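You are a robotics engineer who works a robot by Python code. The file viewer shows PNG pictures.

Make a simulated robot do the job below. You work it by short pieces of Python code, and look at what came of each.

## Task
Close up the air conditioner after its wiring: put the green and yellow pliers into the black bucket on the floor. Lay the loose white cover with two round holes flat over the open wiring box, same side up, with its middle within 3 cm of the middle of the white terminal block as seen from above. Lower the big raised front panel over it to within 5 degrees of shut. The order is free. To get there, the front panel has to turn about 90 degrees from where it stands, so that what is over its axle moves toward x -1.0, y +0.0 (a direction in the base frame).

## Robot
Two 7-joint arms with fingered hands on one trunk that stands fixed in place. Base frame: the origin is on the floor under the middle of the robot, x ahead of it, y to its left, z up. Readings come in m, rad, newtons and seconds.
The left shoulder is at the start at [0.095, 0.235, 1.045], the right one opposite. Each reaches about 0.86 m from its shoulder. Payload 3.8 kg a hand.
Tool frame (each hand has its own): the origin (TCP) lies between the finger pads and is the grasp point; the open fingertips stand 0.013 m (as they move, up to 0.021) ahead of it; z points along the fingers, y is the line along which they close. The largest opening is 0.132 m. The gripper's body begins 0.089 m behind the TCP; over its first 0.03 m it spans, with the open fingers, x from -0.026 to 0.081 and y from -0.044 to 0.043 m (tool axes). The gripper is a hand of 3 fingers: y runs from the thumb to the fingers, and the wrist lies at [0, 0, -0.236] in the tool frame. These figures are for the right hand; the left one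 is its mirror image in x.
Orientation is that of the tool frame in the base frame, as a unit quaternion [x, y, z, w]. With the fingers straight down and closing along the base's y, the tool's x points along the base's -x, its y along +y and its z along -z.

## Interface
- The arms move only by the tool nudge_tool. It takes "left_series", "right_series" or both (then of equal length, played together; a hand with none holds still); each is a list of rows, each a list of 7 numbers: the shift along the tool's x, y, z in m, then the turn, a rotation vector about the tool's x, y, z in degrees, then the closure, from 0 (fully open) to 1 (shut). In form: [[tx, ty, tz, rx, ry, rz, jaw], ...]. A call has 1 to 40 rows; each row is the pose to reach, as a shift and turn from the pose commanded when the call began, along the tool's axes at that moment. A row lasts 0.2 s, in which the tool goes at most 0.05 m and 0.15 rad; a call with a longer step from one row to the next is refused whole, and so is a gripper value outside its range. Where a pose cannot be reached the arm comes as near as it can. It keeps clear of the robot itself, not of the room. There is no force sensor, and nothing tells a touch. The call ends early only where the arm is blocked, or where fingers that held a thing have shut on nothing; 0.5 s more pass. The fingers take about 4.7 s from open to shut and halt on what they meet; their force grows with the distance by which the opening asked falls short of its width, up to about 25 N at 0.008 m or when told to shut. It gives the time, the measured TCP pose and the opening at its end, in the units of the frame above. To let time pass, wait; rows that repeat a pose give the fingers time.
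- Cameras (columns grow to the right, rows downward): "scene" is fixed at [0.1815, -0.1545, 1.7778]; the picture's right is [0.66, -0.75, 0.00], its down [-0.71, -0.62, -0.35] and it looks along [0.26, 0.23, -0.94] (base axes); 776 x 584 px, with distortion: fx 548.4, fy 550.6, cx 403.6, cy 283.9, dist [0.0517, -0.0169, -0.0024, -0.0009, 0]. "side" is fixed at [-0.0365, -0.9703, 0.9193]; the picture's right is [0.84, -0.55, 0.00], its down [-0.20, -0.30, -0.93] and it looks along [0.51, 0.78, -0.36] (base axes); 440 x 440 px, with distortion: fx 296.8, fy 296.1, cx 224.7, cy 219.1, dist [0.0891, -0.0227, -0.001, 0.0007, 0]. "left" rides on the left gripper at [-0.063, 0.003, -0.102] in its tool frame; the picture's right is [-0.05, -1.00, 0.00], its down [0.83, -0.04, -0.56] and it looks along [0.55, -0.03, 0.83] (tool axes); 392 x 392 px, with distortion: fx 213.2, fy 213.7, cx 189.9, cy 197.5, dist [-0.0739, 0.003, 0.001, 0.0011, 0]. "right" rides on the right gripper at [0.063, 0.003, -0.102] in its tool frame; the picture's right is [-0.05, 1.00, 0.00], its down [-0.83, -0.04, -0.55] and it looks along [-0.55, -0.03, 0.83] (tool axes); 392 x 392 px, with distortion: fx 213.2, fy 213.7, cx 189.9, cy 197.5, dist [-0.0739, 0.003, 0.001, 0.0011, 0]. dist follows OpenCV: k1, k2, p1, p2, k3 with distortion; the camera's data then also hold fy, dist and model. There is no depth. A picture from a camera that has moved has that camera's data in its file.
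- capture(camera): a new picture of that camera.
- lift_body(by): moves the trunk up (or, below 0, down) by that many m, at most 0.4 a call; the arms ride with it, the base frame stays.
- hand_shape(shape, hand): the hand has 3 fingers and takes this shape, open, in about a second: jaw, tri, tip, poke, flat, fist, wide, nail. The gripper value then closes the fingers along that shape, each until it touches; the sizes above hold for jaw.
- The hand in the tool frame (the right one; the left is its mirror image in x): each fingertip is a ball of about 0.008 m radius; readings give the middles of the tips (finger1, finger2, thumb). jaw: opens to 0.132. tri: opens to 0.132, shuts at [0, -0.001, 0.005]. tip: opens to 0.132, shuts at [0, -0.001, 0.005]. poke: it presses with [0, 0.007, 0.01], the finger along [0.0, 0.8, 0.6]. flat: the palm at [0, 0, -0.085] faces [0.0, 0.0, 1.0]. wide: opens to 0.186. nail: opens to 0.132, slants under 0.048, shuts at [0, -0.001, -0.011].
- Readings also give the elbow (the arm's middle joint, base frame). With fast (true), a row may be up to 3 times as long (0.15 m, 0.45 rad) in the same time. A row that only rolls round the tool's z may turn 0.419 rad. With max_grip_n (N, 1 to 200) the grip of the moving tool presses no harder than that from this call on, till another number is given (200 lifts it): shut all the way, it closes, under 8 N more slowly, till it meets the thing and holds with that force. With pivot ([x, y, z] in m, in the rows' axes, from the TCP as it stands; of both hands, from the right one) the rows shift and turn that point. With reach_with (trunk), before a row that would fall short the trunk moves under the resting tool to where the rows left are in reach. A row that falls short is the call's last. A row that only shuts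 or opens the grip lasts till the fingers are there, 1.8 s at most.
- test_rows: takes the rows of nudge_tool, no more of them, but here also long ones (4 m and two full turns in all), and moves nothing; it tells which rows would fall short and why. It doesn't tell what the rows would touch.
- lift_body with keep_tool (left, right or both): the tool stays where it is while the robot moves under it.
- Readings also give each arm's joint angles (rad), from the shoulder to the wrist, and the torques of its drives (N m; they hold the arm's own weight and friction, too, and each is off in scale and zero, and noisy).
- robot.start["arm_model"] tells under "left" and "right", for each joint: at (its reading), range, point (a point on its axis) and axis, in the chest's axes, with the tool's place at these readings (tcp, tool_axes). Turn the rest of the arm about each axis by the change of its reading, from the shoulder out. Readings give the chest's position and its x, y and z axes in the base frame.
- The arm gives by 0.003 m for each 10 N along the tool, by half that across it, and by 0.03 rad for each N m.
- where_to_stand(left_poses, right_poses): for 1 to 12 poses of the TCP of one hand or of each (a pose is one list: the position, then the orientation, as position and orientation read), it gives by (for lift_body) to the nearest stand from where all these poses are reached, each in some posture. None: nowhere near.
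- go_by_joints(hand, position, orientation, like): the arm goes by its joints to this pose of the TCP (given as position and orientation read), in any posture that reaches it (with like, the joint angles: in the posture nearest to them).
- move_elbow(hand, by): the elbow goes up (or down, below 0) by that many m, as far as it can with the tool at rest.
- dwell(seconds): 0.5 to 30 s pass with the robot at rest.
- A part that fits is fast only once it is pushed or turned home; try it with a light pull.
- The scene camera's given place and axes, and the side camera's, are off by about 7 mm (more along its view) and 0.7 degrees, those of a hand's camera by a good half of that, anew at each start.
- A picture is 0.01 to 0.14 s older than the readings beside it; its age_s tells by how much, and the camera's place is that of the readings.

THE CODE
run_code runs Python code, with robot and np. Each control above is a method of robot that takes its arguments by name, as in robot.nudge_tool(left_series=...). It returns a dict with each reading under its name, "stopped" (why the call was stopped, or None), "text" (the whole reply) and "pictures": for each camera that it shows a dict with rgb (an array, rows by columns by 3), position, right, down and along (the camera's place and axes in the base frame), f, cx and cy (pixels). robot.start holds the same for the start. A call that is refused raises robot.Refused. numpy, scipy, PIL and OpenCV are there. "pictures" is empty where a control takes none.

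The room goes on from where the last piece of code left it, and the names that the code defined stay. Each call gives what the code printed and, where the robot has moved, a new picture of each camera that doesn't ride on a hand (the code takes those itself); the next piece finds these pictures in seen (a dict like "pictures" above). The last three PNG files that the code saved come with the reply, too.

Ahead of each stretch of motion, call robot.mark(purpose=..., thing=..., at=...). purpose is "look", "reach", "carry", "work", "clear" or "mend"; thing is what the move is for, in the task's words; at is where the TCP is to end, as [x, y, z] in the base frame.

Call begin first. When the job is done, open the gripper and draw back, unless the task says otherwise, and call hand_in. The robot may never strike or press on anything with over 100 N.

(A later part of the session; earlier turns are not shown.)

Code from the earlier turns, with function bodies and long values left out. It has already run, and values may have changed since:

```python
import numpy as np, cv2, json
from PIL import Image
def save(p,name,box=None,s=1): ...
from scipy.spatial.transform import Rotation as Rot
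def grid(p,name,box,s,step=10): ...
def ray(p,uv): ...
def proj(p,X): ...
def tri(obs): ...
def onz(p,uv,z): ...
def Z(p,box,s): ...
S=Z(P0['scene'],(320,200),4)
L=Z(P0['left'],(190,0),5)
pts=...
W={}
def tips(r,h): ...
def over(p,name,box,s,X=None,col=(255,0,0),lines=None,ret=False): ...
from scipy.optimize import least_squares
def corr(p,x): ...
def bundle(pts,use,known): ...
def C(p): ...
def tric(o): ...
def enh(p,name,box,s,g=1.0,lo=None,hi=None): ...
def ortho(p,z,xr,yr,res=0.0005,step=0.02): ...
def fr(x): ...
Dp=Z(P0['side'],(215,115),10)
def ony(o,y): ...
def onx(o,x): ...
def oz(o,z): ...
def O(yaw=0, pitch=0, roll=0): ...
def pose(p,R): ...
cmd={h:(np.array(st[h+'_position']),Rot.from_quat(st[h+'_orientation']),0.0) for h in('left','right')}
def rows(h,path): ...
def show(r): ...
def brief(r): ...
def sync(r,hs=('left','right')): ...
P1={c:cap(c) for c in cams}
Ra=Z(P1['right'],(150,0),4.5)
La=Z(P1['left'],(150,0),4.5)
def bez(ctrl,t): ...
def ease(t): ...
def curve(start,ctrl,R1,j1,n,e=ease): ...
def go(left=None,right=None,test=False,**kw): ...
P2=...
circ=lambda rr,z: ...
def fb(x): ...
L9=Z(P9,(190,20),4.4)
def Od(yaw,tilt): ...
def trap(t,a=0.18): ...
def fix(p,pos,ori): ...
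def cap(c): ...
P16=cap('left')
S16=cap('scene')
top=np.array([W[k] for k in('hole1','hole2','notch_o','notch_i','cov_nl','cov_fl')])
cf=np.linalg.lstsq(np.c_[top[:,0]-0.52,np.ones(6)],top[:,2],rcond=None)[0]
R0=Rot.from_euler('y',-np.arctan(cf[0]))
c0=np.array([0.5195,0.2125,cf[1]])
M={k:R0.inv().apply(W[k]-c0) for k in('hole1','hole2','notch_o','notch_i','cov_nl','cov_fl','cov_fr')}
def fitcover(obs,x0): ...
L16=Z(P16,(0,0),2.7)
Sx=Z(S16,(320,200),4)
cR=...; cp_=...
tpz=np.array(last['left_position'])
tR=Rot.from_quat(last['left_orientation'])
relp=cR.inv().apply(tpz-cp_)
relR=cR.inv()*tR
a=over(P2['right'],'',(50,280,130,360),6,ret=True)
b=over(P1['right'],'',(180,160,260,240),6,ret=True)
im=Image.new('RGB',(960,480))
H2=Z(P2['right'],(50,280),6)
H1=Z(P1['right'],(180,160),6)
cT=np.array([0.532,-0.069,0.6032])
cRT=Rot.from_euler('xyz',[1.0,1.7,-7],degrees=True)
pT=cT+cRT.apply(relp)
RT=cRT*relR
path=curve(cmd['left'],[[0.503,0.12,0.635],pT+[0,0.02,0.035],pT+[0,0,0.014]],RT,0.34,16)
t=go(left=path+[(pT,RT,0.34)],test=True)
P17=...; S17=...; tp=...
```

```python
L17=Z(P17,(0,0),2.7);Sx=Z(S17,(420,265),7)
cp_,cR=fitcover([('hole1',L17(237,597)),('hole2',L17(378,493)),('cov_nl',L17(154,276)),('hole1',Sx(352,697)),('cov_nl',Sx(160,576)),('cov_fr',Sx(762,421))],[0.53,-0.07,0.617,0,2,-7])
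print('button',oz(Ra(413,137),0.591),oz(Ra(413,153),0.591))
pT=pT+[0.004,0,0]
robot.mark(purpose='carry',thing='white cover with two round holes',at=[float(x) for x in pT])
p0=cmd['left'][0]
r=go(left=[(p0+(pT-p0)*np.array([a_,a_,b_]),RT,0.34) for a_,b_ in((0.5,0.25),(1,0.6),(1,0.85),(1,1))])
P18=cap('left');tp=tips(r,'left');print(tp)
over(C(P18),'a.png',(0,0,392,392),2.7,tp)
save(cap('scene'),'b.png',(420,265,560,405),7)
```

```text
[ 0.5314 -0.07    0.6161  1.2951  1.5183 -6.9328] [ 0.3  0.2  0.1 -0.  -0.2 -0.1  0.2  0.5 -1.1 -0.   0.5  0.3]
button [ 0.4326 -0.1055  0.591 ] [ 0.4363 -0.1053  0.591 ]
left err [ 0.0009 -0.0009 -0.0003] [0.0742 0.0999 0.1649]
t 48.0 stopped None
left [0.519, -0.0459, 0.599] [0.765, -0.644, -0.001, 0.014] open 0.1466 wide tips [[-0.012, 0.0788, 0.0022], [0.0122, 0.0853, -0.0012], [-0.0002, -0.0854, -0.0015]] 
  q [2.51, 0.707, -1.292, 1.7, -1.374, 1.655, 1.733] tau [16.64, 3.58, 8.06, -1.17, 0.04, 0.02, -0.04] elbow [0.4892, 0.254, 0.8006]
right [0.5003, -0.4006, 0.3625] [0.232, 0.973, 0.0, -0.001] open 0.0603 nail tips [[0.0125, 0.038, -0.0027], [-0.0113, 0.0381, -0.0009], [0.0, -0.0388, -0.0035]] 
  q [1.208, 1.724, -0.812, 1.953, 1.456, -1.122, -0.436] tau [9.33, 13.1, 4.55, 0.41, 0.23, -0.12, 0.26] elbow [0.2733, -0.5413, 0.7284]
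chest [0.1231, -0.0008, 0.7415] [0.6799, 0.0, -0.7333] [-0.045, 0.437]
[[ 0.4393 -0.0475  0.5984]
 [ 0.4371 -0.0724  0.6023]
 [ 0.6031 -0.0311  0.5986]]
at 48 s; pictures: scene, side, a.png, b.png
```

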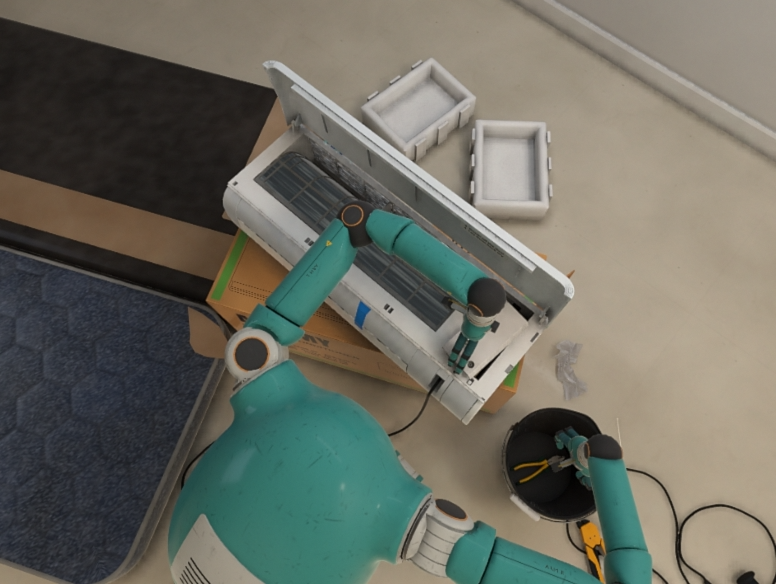

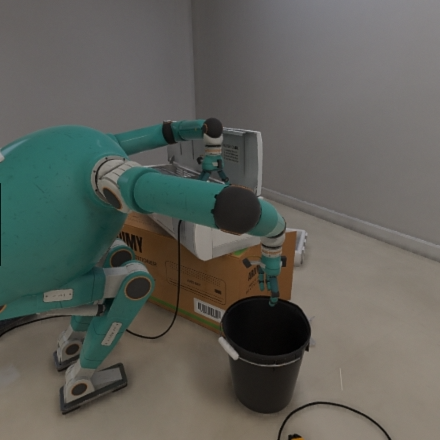

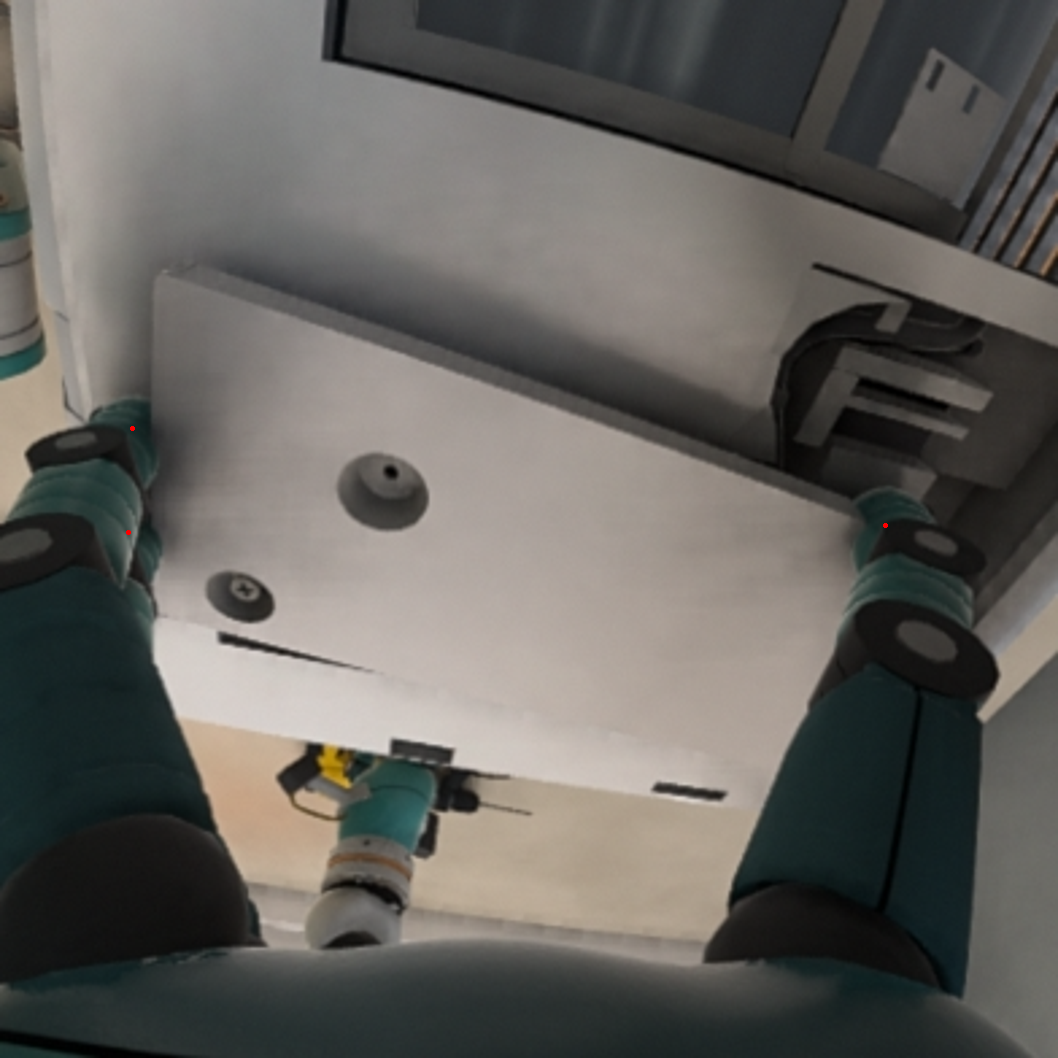

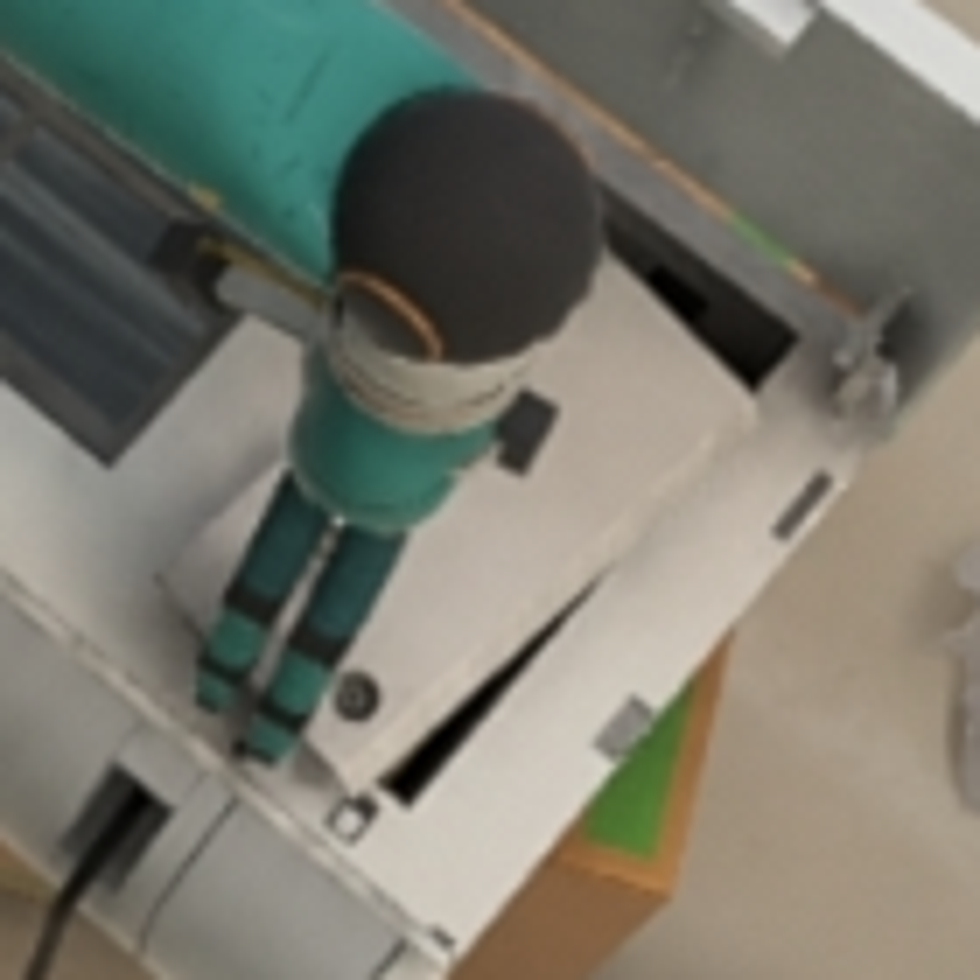

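```python
robot.mark(purpose='clear',thing='white cover with two round holes',at=[0.50,0.12,0.69])
r=go(left=[(pT,RT,0.07)])
P19=cap('left');tp=tips(r,'left');print(tp)
over(C(P19),'a.png',(0,0,392,392),2.7,tp)
```

```text
left err [ 0.0008 -0.0008 -0.0002] [-0.0576 -0.2351 -0.0016]
t 49.7 stopped None
left [0.5189, -0.0458, 0.5991] [0.766, -0.643, -0.004, 0.013] open 0.1722 wide tips [[-0.0125, 0.0946, -0.0081], [0.0119, 0.0947, -0.0084], [-0.0004, -0.0961, -0.0099]] 
  q [2.512, 0.702, -1.293, 1.691, -1.368, 1.662, 1.73] tau [16.44, 2.88, 7.49, -1.31, 0.03, 0.08, 0.02] elbow [0.4881, 0.2565, 0.8004]
right [0.5003, -0.4005, 0.3625] [0.232, 0.973, 0.0, -0.001] open 0.0603 nail tips [[0.0125, 0.038, -0.0027], [-0.0113, 0.0381, -0.0009], [0.0, -0.0388, -0.0035]] 
  q [1.208, 1.724, -0.812, 1.953, 1.456, -1.122, -0.436] tau [9.22, 13.01, 4.38, 0.51, 0.28, -0.1, 0.23] elbow [0.2733, -0.5413, 0.7284]
chest [0.1231, -0.0008, 0.7415] [0.6799, 0.0, -0.7333] [-0.045, 0.437]
[[ 0.4238 -0.0497  0.6094]
 [ 0.4279 -0.0738  0.61  ]
 [ 0.6137 -0.0286  0.6066]]
at 50 s; pictures: scene, side, a.png
```

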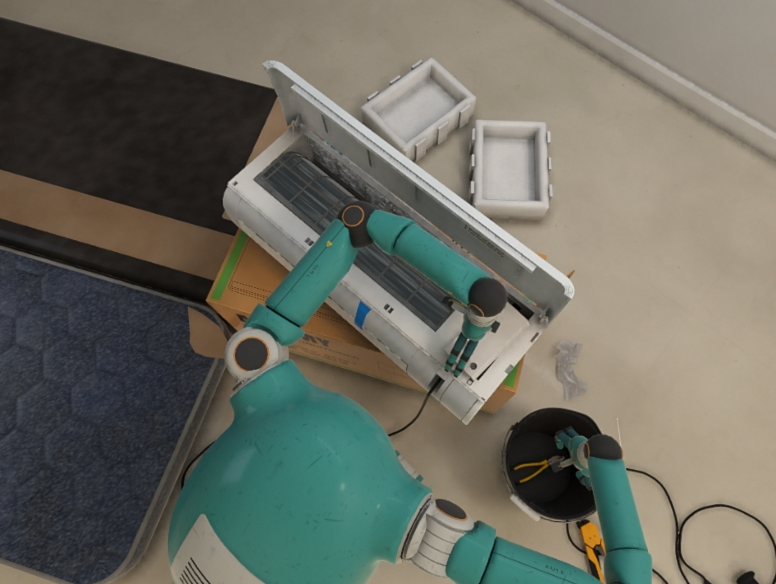

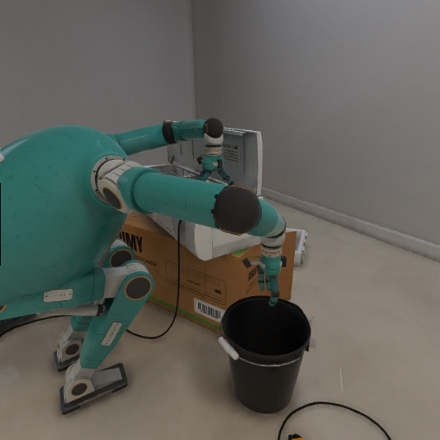

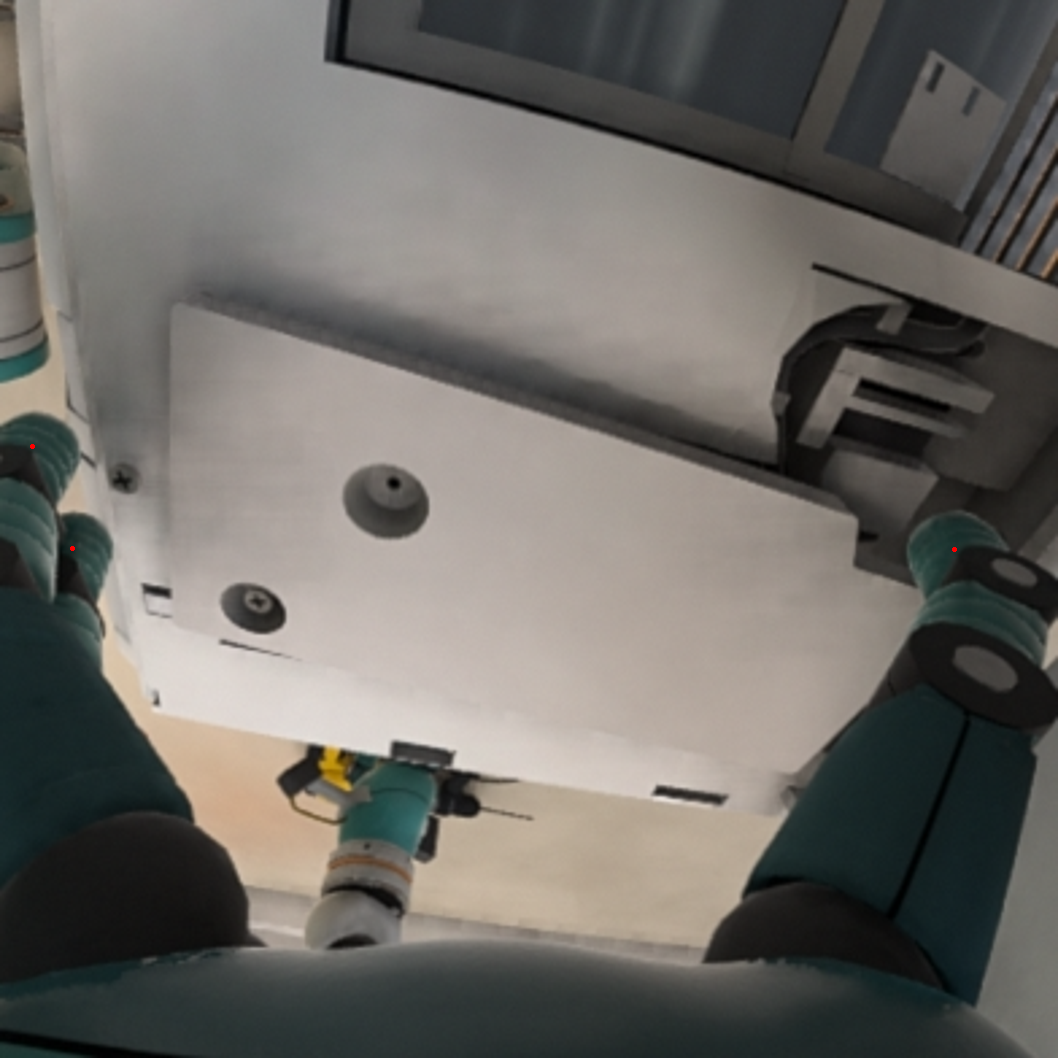

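```python
hinge=np.array([0.650,0,0.618])
Rs=Rot.from_matrix(np.array([[0,0,1],[1,0,0],[0,1,0]]).T)
def arc(deg,p=(0.646,-0.142,0.785),R=Rs):
    Q=Rot.from_euler('y',-deg,degrees=True);return hinge+Q.apply(np.array(p)-hinge),Q*R
print(arc(90)[0],arc(90)[1].apply([0,1,0]))
lp=curve(cmd['left'],[pT+[0,0,0.08],[0.44,0.15,0.68],[0.31,0.47,0.66]],O(70),0.07,22)
t=go(left=lp,test=True)
rp=curve(cmd['right'],[[0.53,-0.42,0.62],[0.646,-0.34,0.785],[0.646,-0.20,0.785]],Rs,0.54,24)
t=go(right=rp+[(*arc(d),0.7) for d in(0,15,30,45,60,75,85)],test=True)
```

```text
[ 0.483 -0.142  0.614] [0. 0. 1.]
left hand would fall short: row 22 (row 22: joint 2, 6 at its end (1 is at the shoulder); short by 0.004 m and 0.0 rad; another posture of the arm reaches the last pose; with reach_with the robot looks for a place from which the rows are in reach)
left fingertips at the last pose, as now bent (base frame): [[0.224, 0.513, 0.669], [0.216, 0.491, 0.669], [0.4, 0.436, 0.671]]
every row is in reach
right fingertips at the last pose, as now bent (base frame): [[0.474, -0.145, 0.667], [0.498, -0.144, 0.665], [0.48, -0.145, 0.589]]
at 50 s; pictures: scene, side
```

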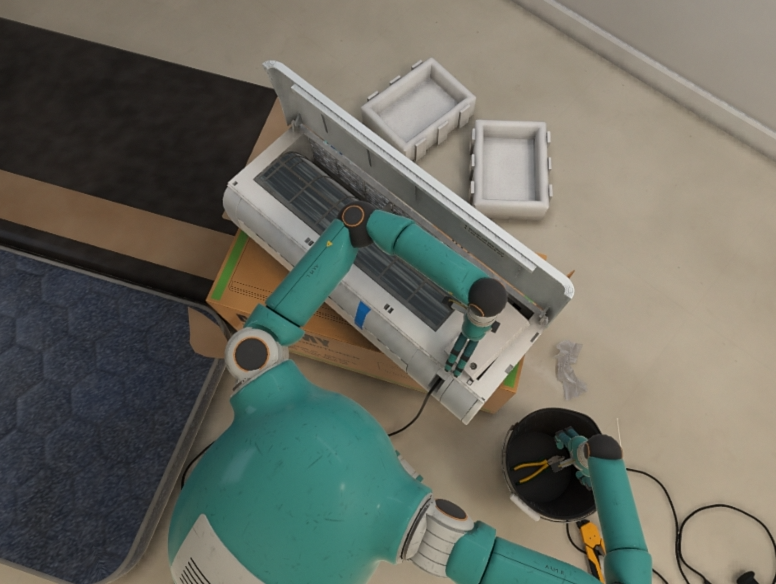

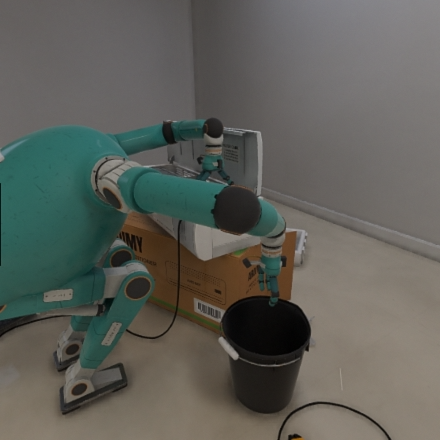

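```python
for end,Rr in(([0.36,0.36,0.68],O(30,0)),([0.36,0.36,0.68],O(30,10,-10)),([0.36,0.28,0.69],O(30,0,-25)),([0.35,0.22,0.70],O(45,0,-35))):
    lp=curve(cmd['left'],[pT+[0,0,0.08],[0.46,0.10,0.69],end],Rr,0.07,20)
    t=go(left=lp,test=True)
```

```text
every row is in reach
left fingertips at the last pose, as now bent (base frame): [[0.322, 0.448, 0.689], [0.302, 0.436, 0.689], [0.407, 0.276, 0.691]]
every row is in reach
left fingertips at the last pose, as now bent (base frame): [[0.322, 0.447, 0.667], [0.301, 0.434, 0.666], [0.405, 0.281, 0.713]]
every row is in reach
left fingertips at the last pose, as now bent (base frame): [[0.322, 0.363, 0.661], [0.302, 0.352, 0.666], [0.407, 0.208, 0.735]]
every row is in reach
left fingertips at the last pose, as now bent (base frame): [[0.291, 0.286, 0.664], [0.274, 0.272, 0.673], [0.417, 0.169, 0.747]]
at 50 s; pictures: scene, side
```

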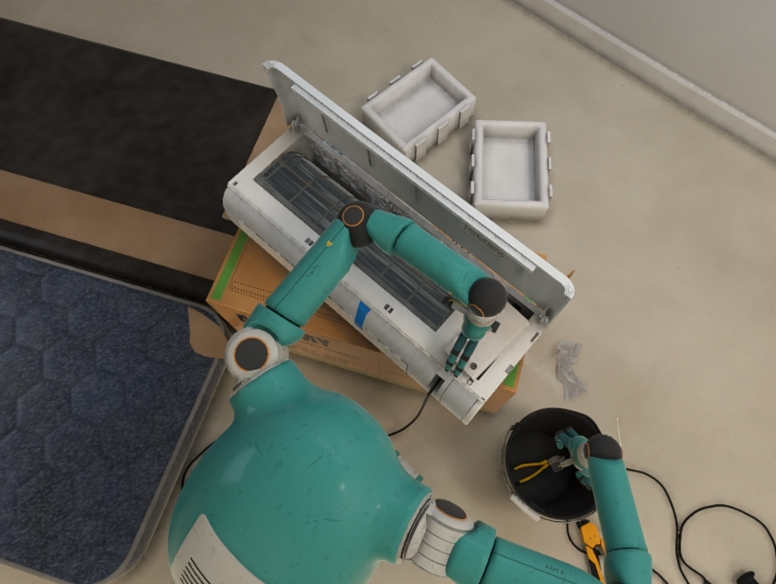

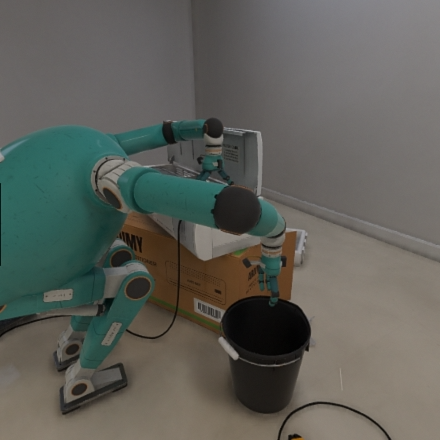

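```python
robot.mark(purpose='clear',thing='white cover with two round holes',at=[0.355,0.29,0.70])
lp=curve(cmd['left'],[pT+[0,0,0.08],[0.46,0.08,0.69],[0.355,0.29,0.70]],O(35,0,-24),0.07,18)
t=go(left=lp,test=True)
if 'every row' in t['text']:
    r=go(left=lp)
    S20=cap('scene');D20=cap('side')
    save(S20,'a.png',(420,265,560,405),7)
    ortho(S20,0.5995,(0.40,0.68),(-0.19,0.09),res=0.0003).save('b.png')
```

```text
every row is in reach
left fingertips at the last pose, as now bent (base frame): [[0.31, 0.37, 0.674], [0.29, 0.357, 0.679], [0.41, 0.221, 0.742]]
left err [-0.0006 -0.0006 -0.0002] [-0.0508  0.0437  0.0056]
t 53.6 stopped None
left [0.3544, 0.2894, 0.6998] [-0.294, 0.933, -0.198, -0.063] open 0.172 wide tips [[-0.0125, 0.0946, -0.0081], [0.0119, 0.0947, -0.0084], [-0.0004, -0.0961, -0.0099]] 
  q [2.3, 2.354, -0.96, 2.34, -0.639, 1.55, -0.278] tau [0.17, 0.78, 5.13, -3.55, 0.26, -0.14, 0.0] elbow [0.1102, 0.5375, 0.8292]
right [0.5003, -0.4005, 0.3626] [0.232, 0.973, 0.0, -0.001] open 0.0603 nail tips [[0.0125, 0.038, -0.0027], [-0.0113, 0.0381, -0.0009], [0.0, -0.0388, -0.0035]] 
  q [1.208, 1.724, -0.812, 1.951, 1.456, -1.122, -0.436] tau [9.53, 12.48, 4.48, 0.43, 0.22, -0.15, 0.24] elbow [0.2733, -0.5413, 0.7284]
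chest [0.123, -0.0008, 0.7418] [0.68, 0.0, -0.7332] [-0.045, 0.437]
at 54 s; pictures: scene, side, a.png, b.png
```

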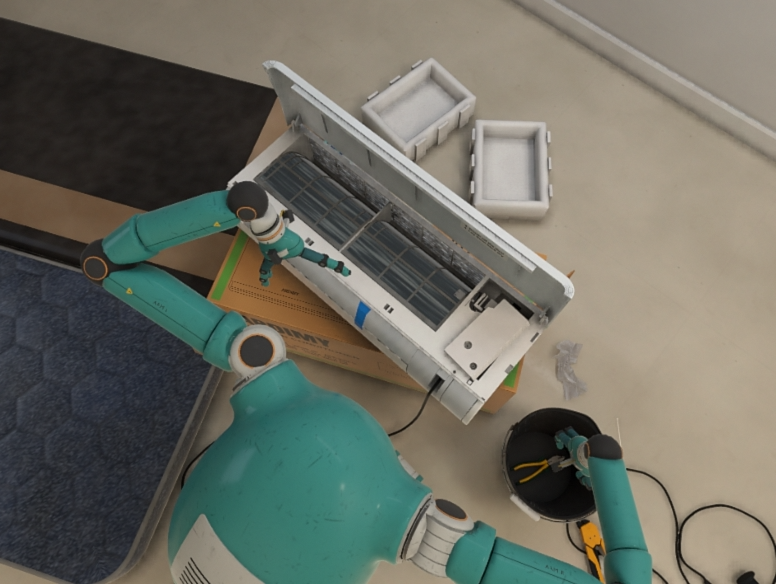

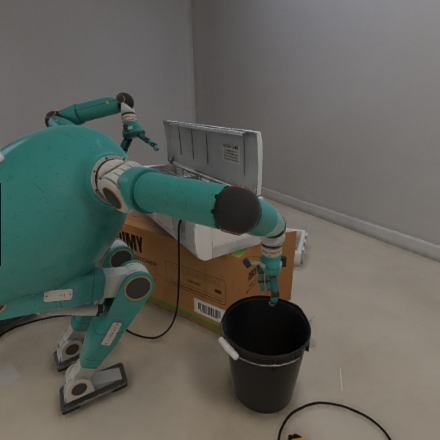

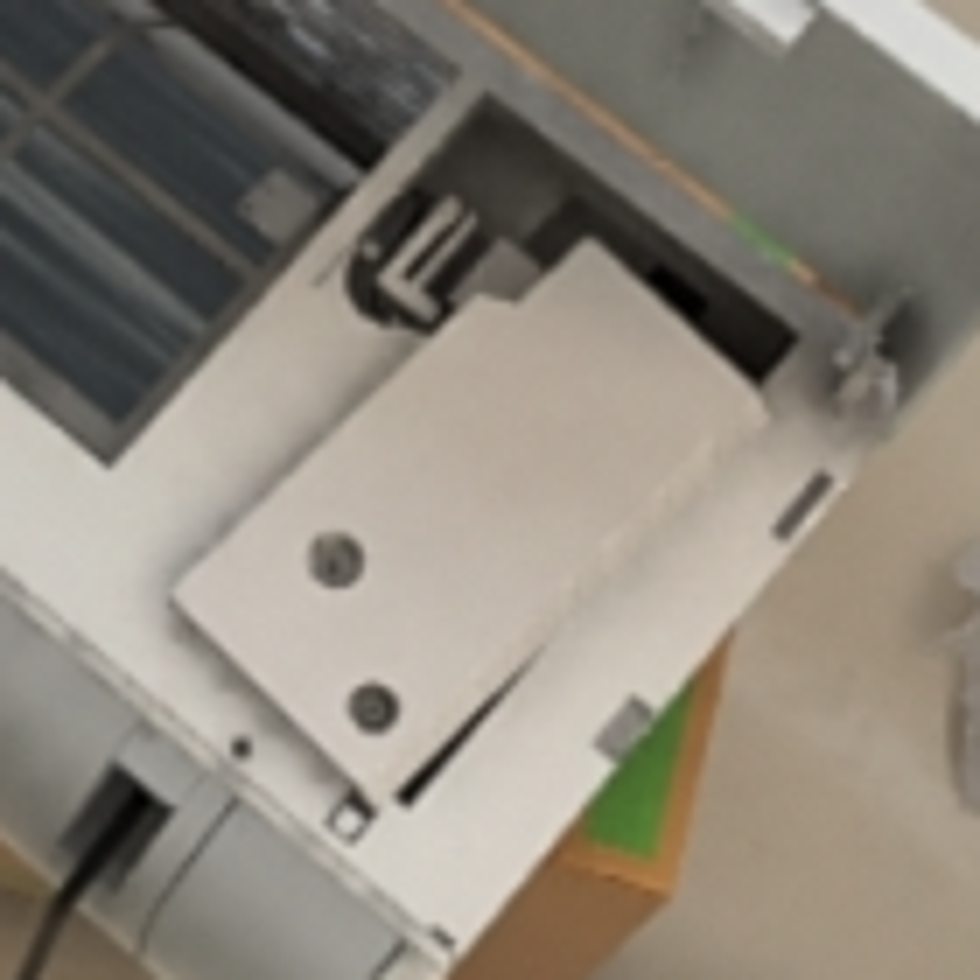

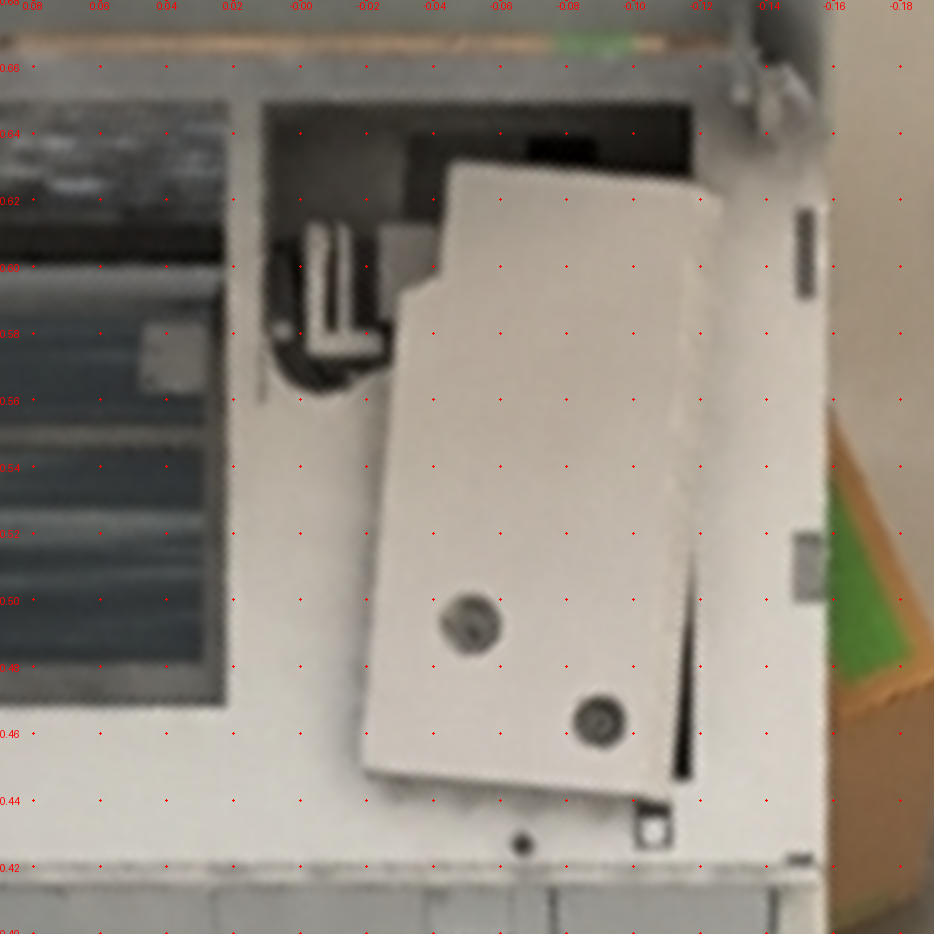

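```python
L19=Z(P19,(0,0),2.7);Sx=Z(S20,(420,265),7)
cp_,cR=fitcover([('hole1',L19(254,608)),('hole2',L19(386,501)),('cov_nl',L19(172,303)),('notch_o',L19(859,518)),('notch_i',L19(855,565)),('hole1',Sx(373,708)),('hole2',Sx(336,560)),('cov_nl',Sx(171,594)),('cov_fr',Sx(770,417)),('cov_fl',Sx(589,235))],[0.53,-0.07,0.6,0,0,-5])
print('distance to terminal block',np.linalg.norm(cp_[:2]-W['term'][:2]))
robot.mark(purpose='reach',thing='big raised front panel',at=[0.646,-0.142,0.785])
r=robot.hand_shape(shape='jaw',hand='right');cmd['right']=(cmd['right'][0],cmd['right'][1],0.0)
rp=curve(cmd['right'],[[0.53,-0.42,0.62],[0.646,-0.34,0.785],[0.646,-0.195,0.785]],Rs,0.52,22)
t=go(right=rp,test=True)
if 'every row' in t['text']:
    r=go(right=rp)
    P21=cap('right');tp=tips(r,'right');print(tp)
    over(C(P21),'a.png',(0,0,392,392),2.7,np.vstack([tp,[[0.630,-0.158,0.785],[0.662,-0.137,0.785]]]))
    save(cap('scene'),'b.png',(510,240,650,380),7)
```

```text
[ 0.5384 -0.0718  0.6005 -0.0045  0.3896 -4.5538] [ 0.3 -0.3 -0.3  0.2 -0.1 -0.1 -0.1 -0.6 -0.6  0.7  0.4 -0.6  0.2 -0.7
  0.1 -0.5  0.2 -1.1  0.2 -0.2]
distance to terminal block 0.014432106419976139
every row is in reach
right fingertips at the last pose, as now bent (base frame): [[0.718, -0.19, 0.797], [0.718, -0.189, 0.773], [0.572, -0.191, 0.785]]
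right err [-0.0001 -0.0015 -0.0007] [ 0. -0. -0.]
t 59.4 stopped None
left [0.3547, 0.2892, 0.6997] [-0.294, 0.933, -0.197, -0.063] open 0.172 wide tips [[-0.0125, 0.0946, -0.0081], [0.0119, 0.0947, -0.0084], [-0.0004, -0.0961, -0.0099]] 
  q [2.3, 2.353, -0.96, 2.34, -0.639, 1.55, -0.278] tau [0.54, 1.23, 5.01, -3.11, 0.25, -0.17, 0.06] elbow [0.1111, 0.5345, 0.8294]
right [0.6459, -0.1965, 0.7843] [0.5, 0.5, 0.5, -0.5] open 0.0633 jaw tips [[0.0128, 0.0391, 0.0057], [-0.0122, 0.0386, 0.0052], [0.0003, -0.0413, 0.0038]] 
  q [1.59, 1.183, -0.099, 1.347, 2.513, -1.388, 0.546] tau [17.39, 10.28, 4.05, 3.22, 1.38, 0.33, 0.21] elbow [0.3849, -0.4633, 0.6489]
chest [0.123, -0.0008, 0.7419] [0.6801, 0.0, -0.7331] [-0.045, 0.437]
[[ 0.685  -0.1908  0.7971]
 [ 0.6845 -0.1913  0.7721]
 [ 0.6046 -0.1927  0.7846]]
at 59 s; pictures: scene, side, a.png, b.png
```

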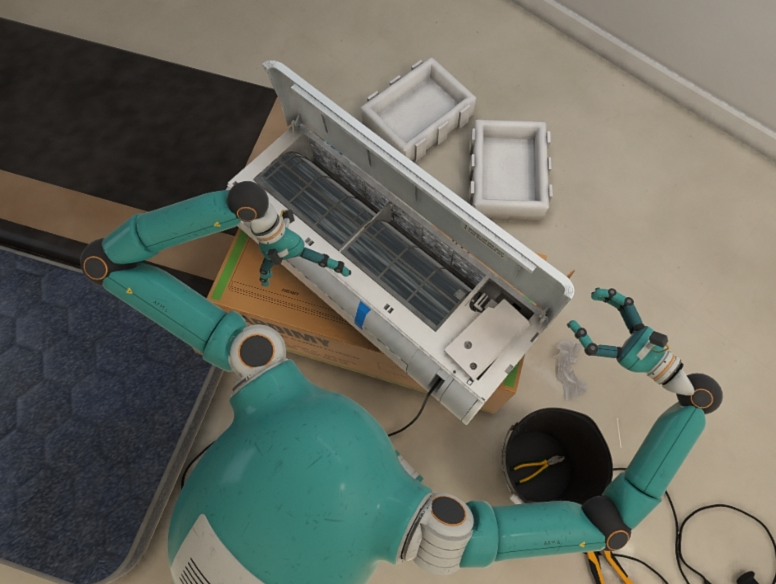

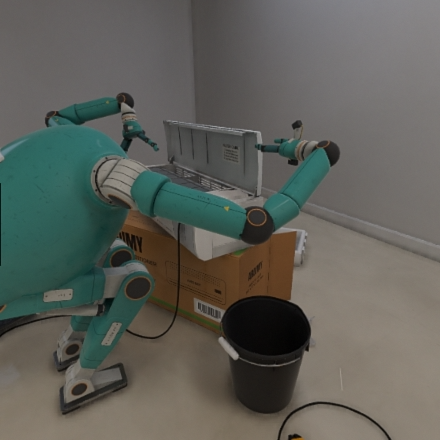

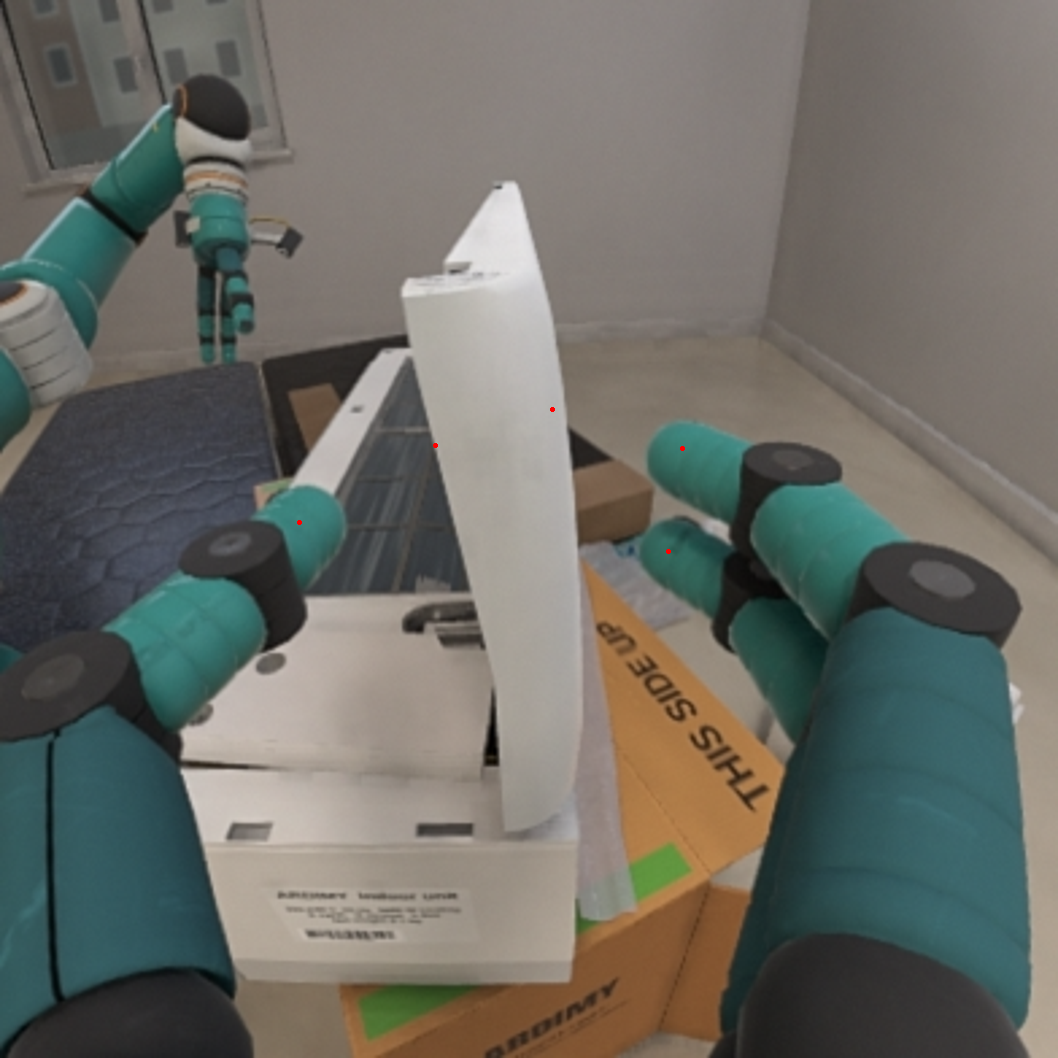

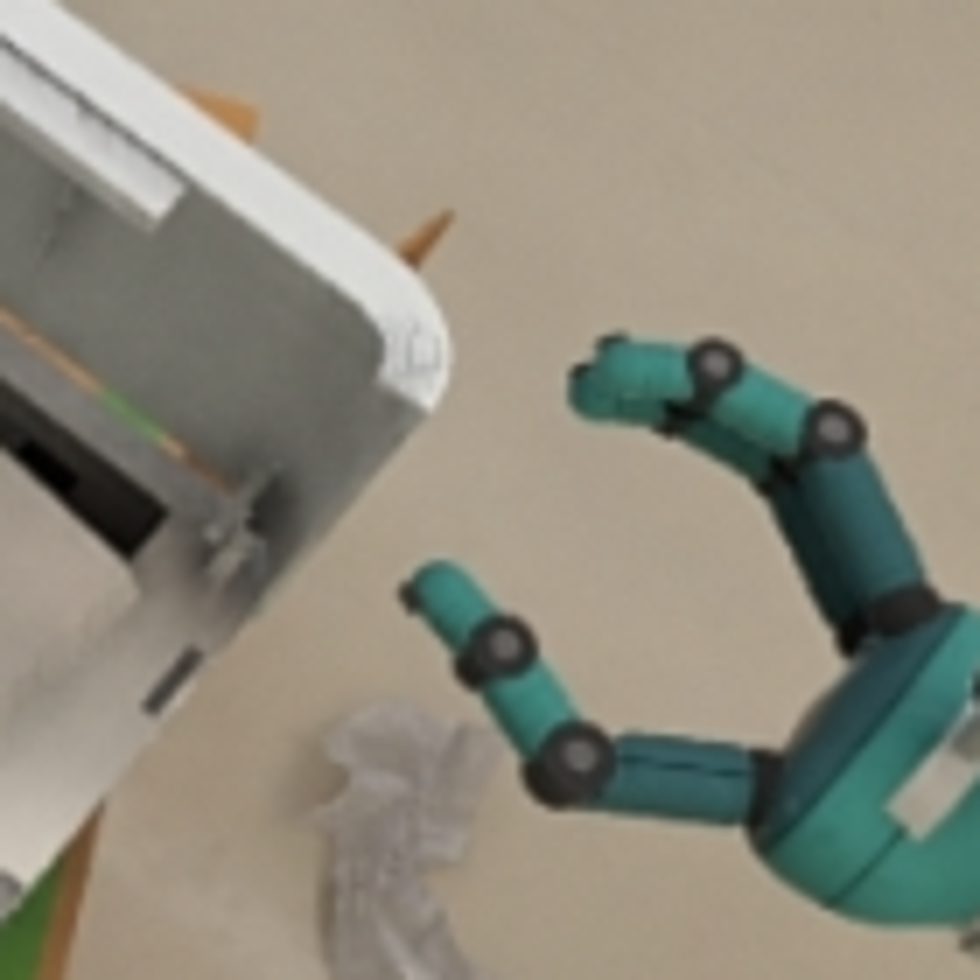

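```python
Rs2=Rot.from_euler('y',-8,degrees=True)*Rs;pg=np.array([0.649,-0.141,0.785])
robot.mark(purpose='reach',thing='big raised front panel',at=[0.649,-0.141,0.785])
rp=curve(cmd['right'],[pg],Rs2,0.66,6)+[(pg,Rs2,0.715)]
r=go(right=rp,max_grip_n=25)
P22=cap('right');tp=tips(r,'right');print(tp)
over(C(P22),'a.png',(0,0,392,392),2.7,tp)
robot.mark(purpose='work',thing='big raised front panel',at=[float(x) for x in arc(82,pg,Rs2)[0]])
if not r['stopped']:
    r=go(right=[(*arc(50*trap(i/11,0.3),pg,Rs2),0.715) for i in range(1,12)])
    P23=cap('right');tp=tips(r,'right');print(tp)
    over(C(P23),'b.png',(0,0,392,392),2.7,tp)
```

```text
right err [-0.0012 -0.0005 -0.0003] [ 0.0692 -0.1675  0.1431]
t 61.8 stopped None
left [0.3546, 0.2892, 0.6997] [-0.295, 0.933, -0.196, -0.062] open 0.172 wide tips [[-0.0125, 0.0946, -0.0081], [0.0119, 0.0947, -0.0084], [-0.0004, -0.0961, -0.0099]] 
  q [2.3, 2.353, -0.958, 2.34, -0.639, 1.55, -0.276] tau [0.94, 1.18, 5.57, -3.32, 0.31, -0.17, -0.02] elbow [0.1111, 0.5345, 0.8294]
right [0.6478, -0.1415, 0.7847] [0.465, 0.534, 0.532, -0.464] open 0.0362 jaw tips [[0.012, 0.0259, 0.0047], [-0.0116, 0.026, 0.0048], [-0.0004, -0.0269, 0.0042]] 
  q [1.63, 1.096, -0.131, 1.435, 2.416, -1.285, 0.473] tau [18.16, 9.84, 4.23, 3.34, 1.31, 0.49, 0.25] elbow [0.3976, -0.4413, 0.6358]
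chest [0.123, -0.0008, 0.7419] [0.6801, 0.0, -0.7331] [-0.045, 0.437]
[[ 0.6718 -0.1367  0.8001]
 [ 0.6751 -0.1367  0.7767]
 [ 0.6212 -0.1373  0.7806]]
right err [ 0.0008 -0.0009  0.0004] [ 0.2228  0.189  -0.2317]
t 64.4 stopped None
left [0.3546, 0.2892, 0.6997] [-0.295, 0.933, -0.197, -0.063] open 0.172 wide tips [[-0.0125, 0.0946, -0.0081], [0.0119, 0.0947, -0.0084], [-0.0004, -0.0961, -0.0099]] 
  q [2.3, 2.353, -0.956, 2.339, -0.637, 1.553, -0.276] tau [0.5, 0.82, 5.51, -3.64, 0.26, -0.2, 0.0] elbow [0.1112, 0.5389, 0.8296]
right [0.5222, -0.1419, 0.725] [0.192, 0.681, 0.679, -0.195] open 0.038 jaw tips [[0.0126, 0.027, 0.0051], [-0.0119, 0.0276, 0.0055], [0.0003, -0.0295, 0.0045]] 
  q [1.122, 0.97, 0.278, 1.979, 2.276, -1.223, -0.227] tau [13.19, 9.87, 3.66, 2.83, 1.23, 0.97, 0.31] elbow [0.3042, -0.4577, 0.5389]
chest [0.1232, -0.0008, 0.7411] [0.6797, 0.0, -0.7335] [-0.045, 0.437]
[[ 0.5257 -0.1367  0.7546]
 [ 0.5468 -0.1363  0.7422]
 [ 0.5064 -0.1375  0.7001]]
at 64 s; pictures: scene, side, a.png, b.png
```

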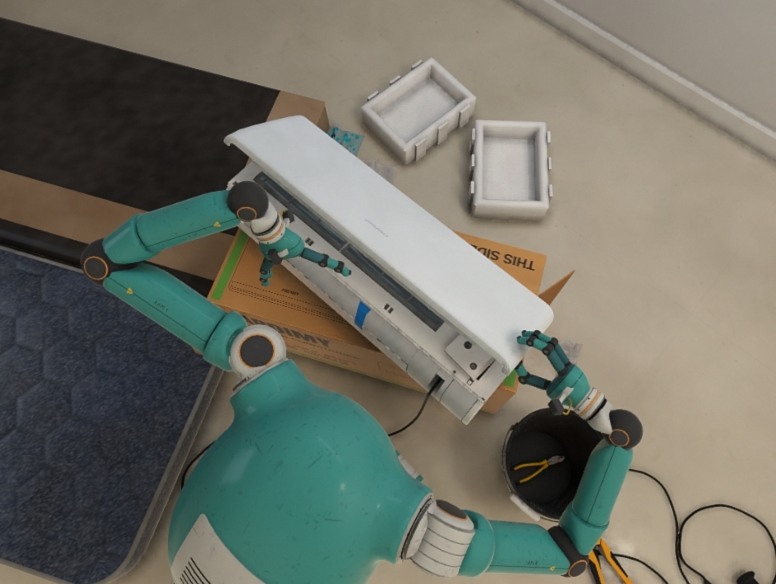

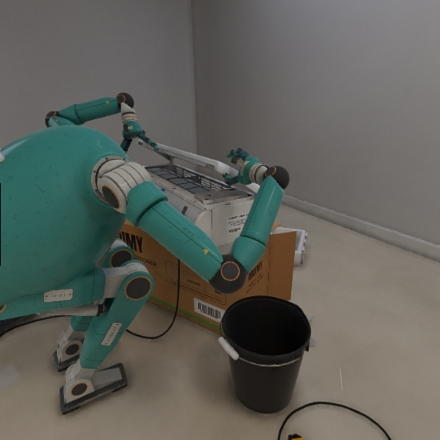

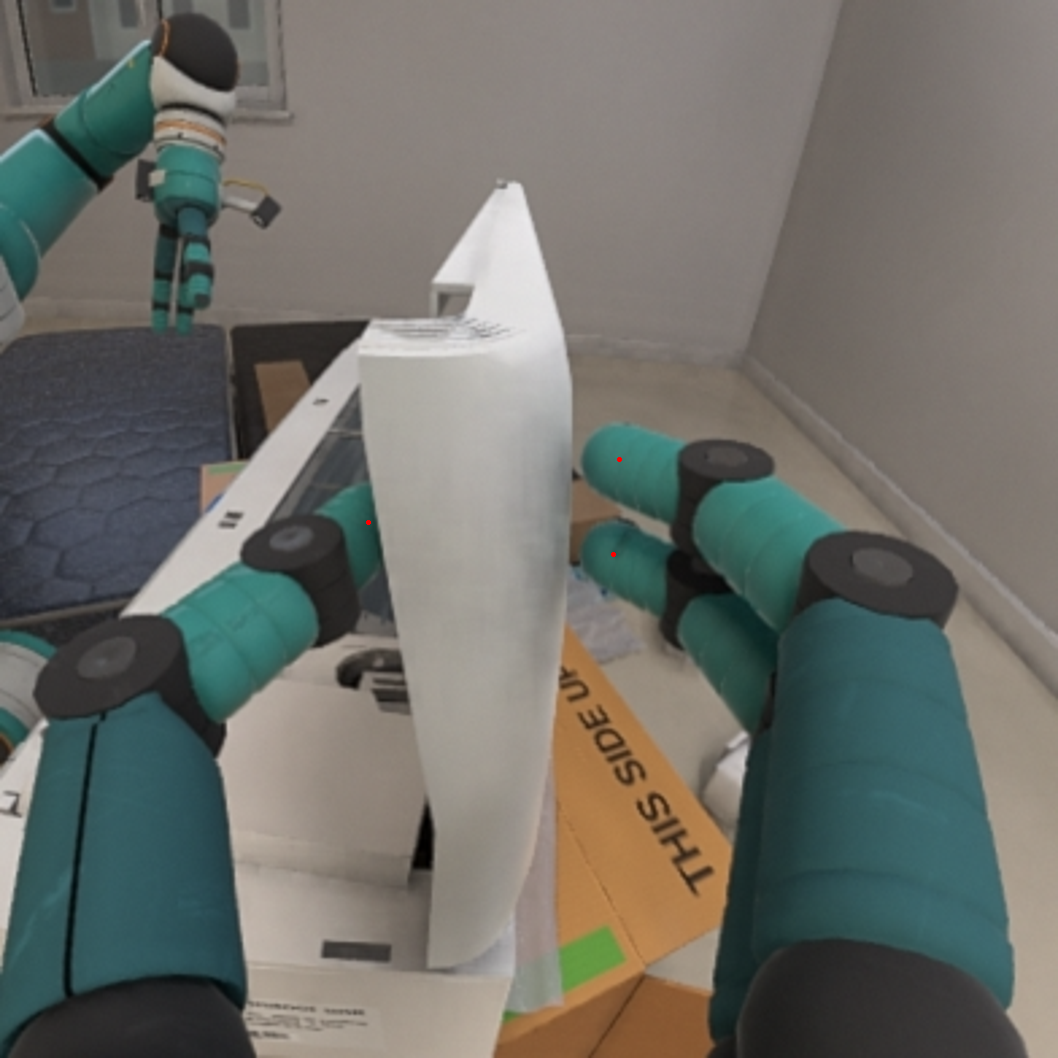

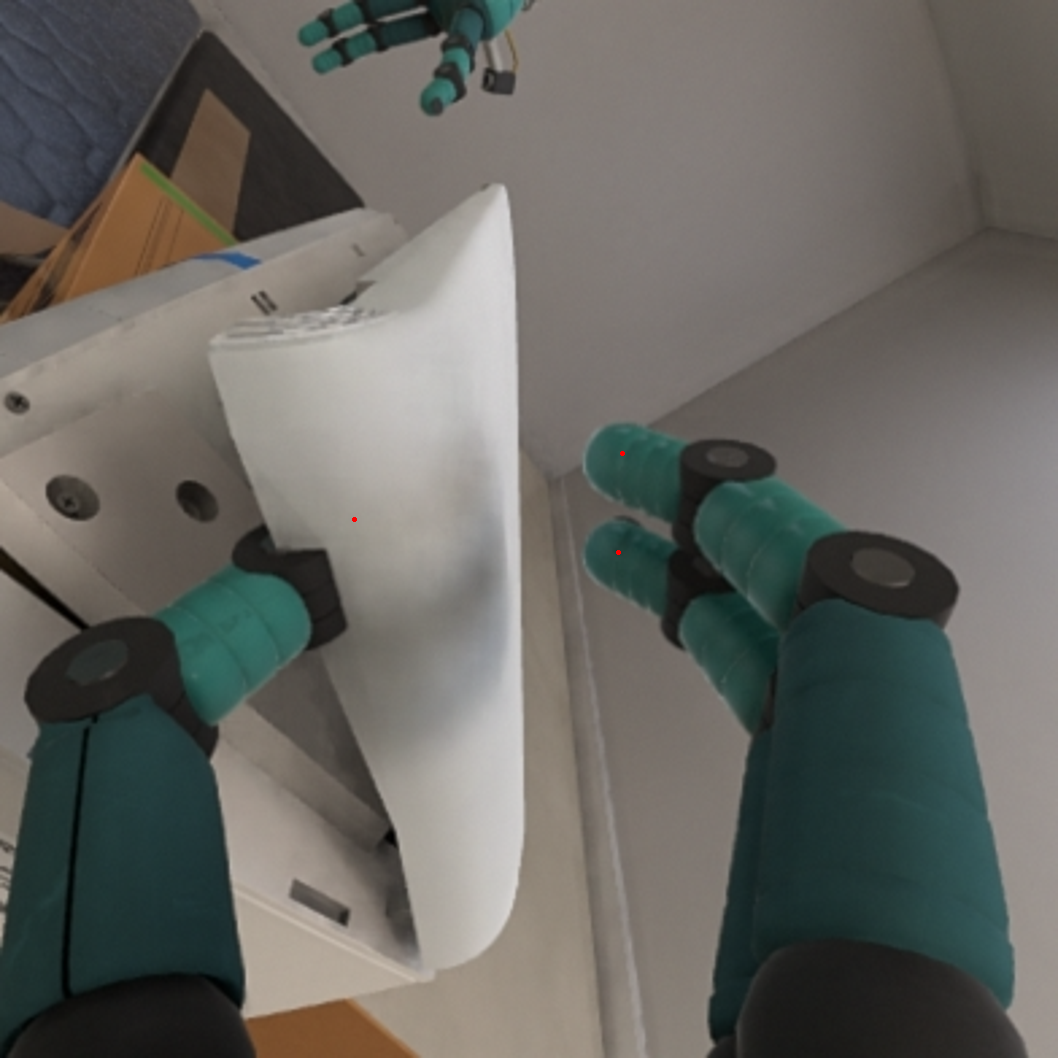

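```python
r=go(right=[(*arc(50+32.7*ease(i/11),pg,Rs2),0.715) for i in range(1,12)])
P24=cap('right');tp=tips(r,'right');print(tp)
over(C(P24),'a.png',(0,0,392,392),2.7,tp)
S24=cap('scene');save(S24,'b.png',(420,265,580,425),6)
```

```text
right err [ 0.0001 -0.0002 -0.0022] [-0.0005  0.081  -0.1914]
t 66.8 stopped None
left [0.3547, 0.2892, 0.6997] [-0.295, 0.933, -0.196, -0.062] open 0.172 wide tips [[-0.0125, 0.0946, -0.0081], [0.0119, 0.0947, -0.0084], [-0.0004, -0.0961, -0.0099]] 
  q [2.3, 2.353, -0.958, 2.34, -0.639, 1.552, -0.276] tau [0.51, 1.14, 5.26, -3.1, 0.32, -0.22, -0.01] elbow [0.1112, 0.5389, 0.8296]
right [0.4843, -0.1412, 0.636] [-0.006, 0.707, 0.707, 0.005] open 0.0359 jaw tips [[0.0126, 0.027, 0.0051], [-0.0119, 0.0276, 0.0055], [-0.0005, -0.0269, 0.0048]] 
  q [0.908, 0.728, 0.372, 2.07, 2.14, -1.363, -0.897] tau [9.83, 8.61, 3.03, 4.58, 1.25, 0.52, 0.24] elbow [0.2427, -0.4233, 0.4687]
chest [0.1231, -0.0008, 0.7416] [0.6799, 0.0, -0.7333] [-0.045, 0.437]
[[ 0.4713 -0.1361  0.6628]
 [ 0.4958 -0.1357  0.6638]
 [ 0.4852 -0.1364  0.6091]]
at 67 s; pictures: scene, side, a.png, b.png
```

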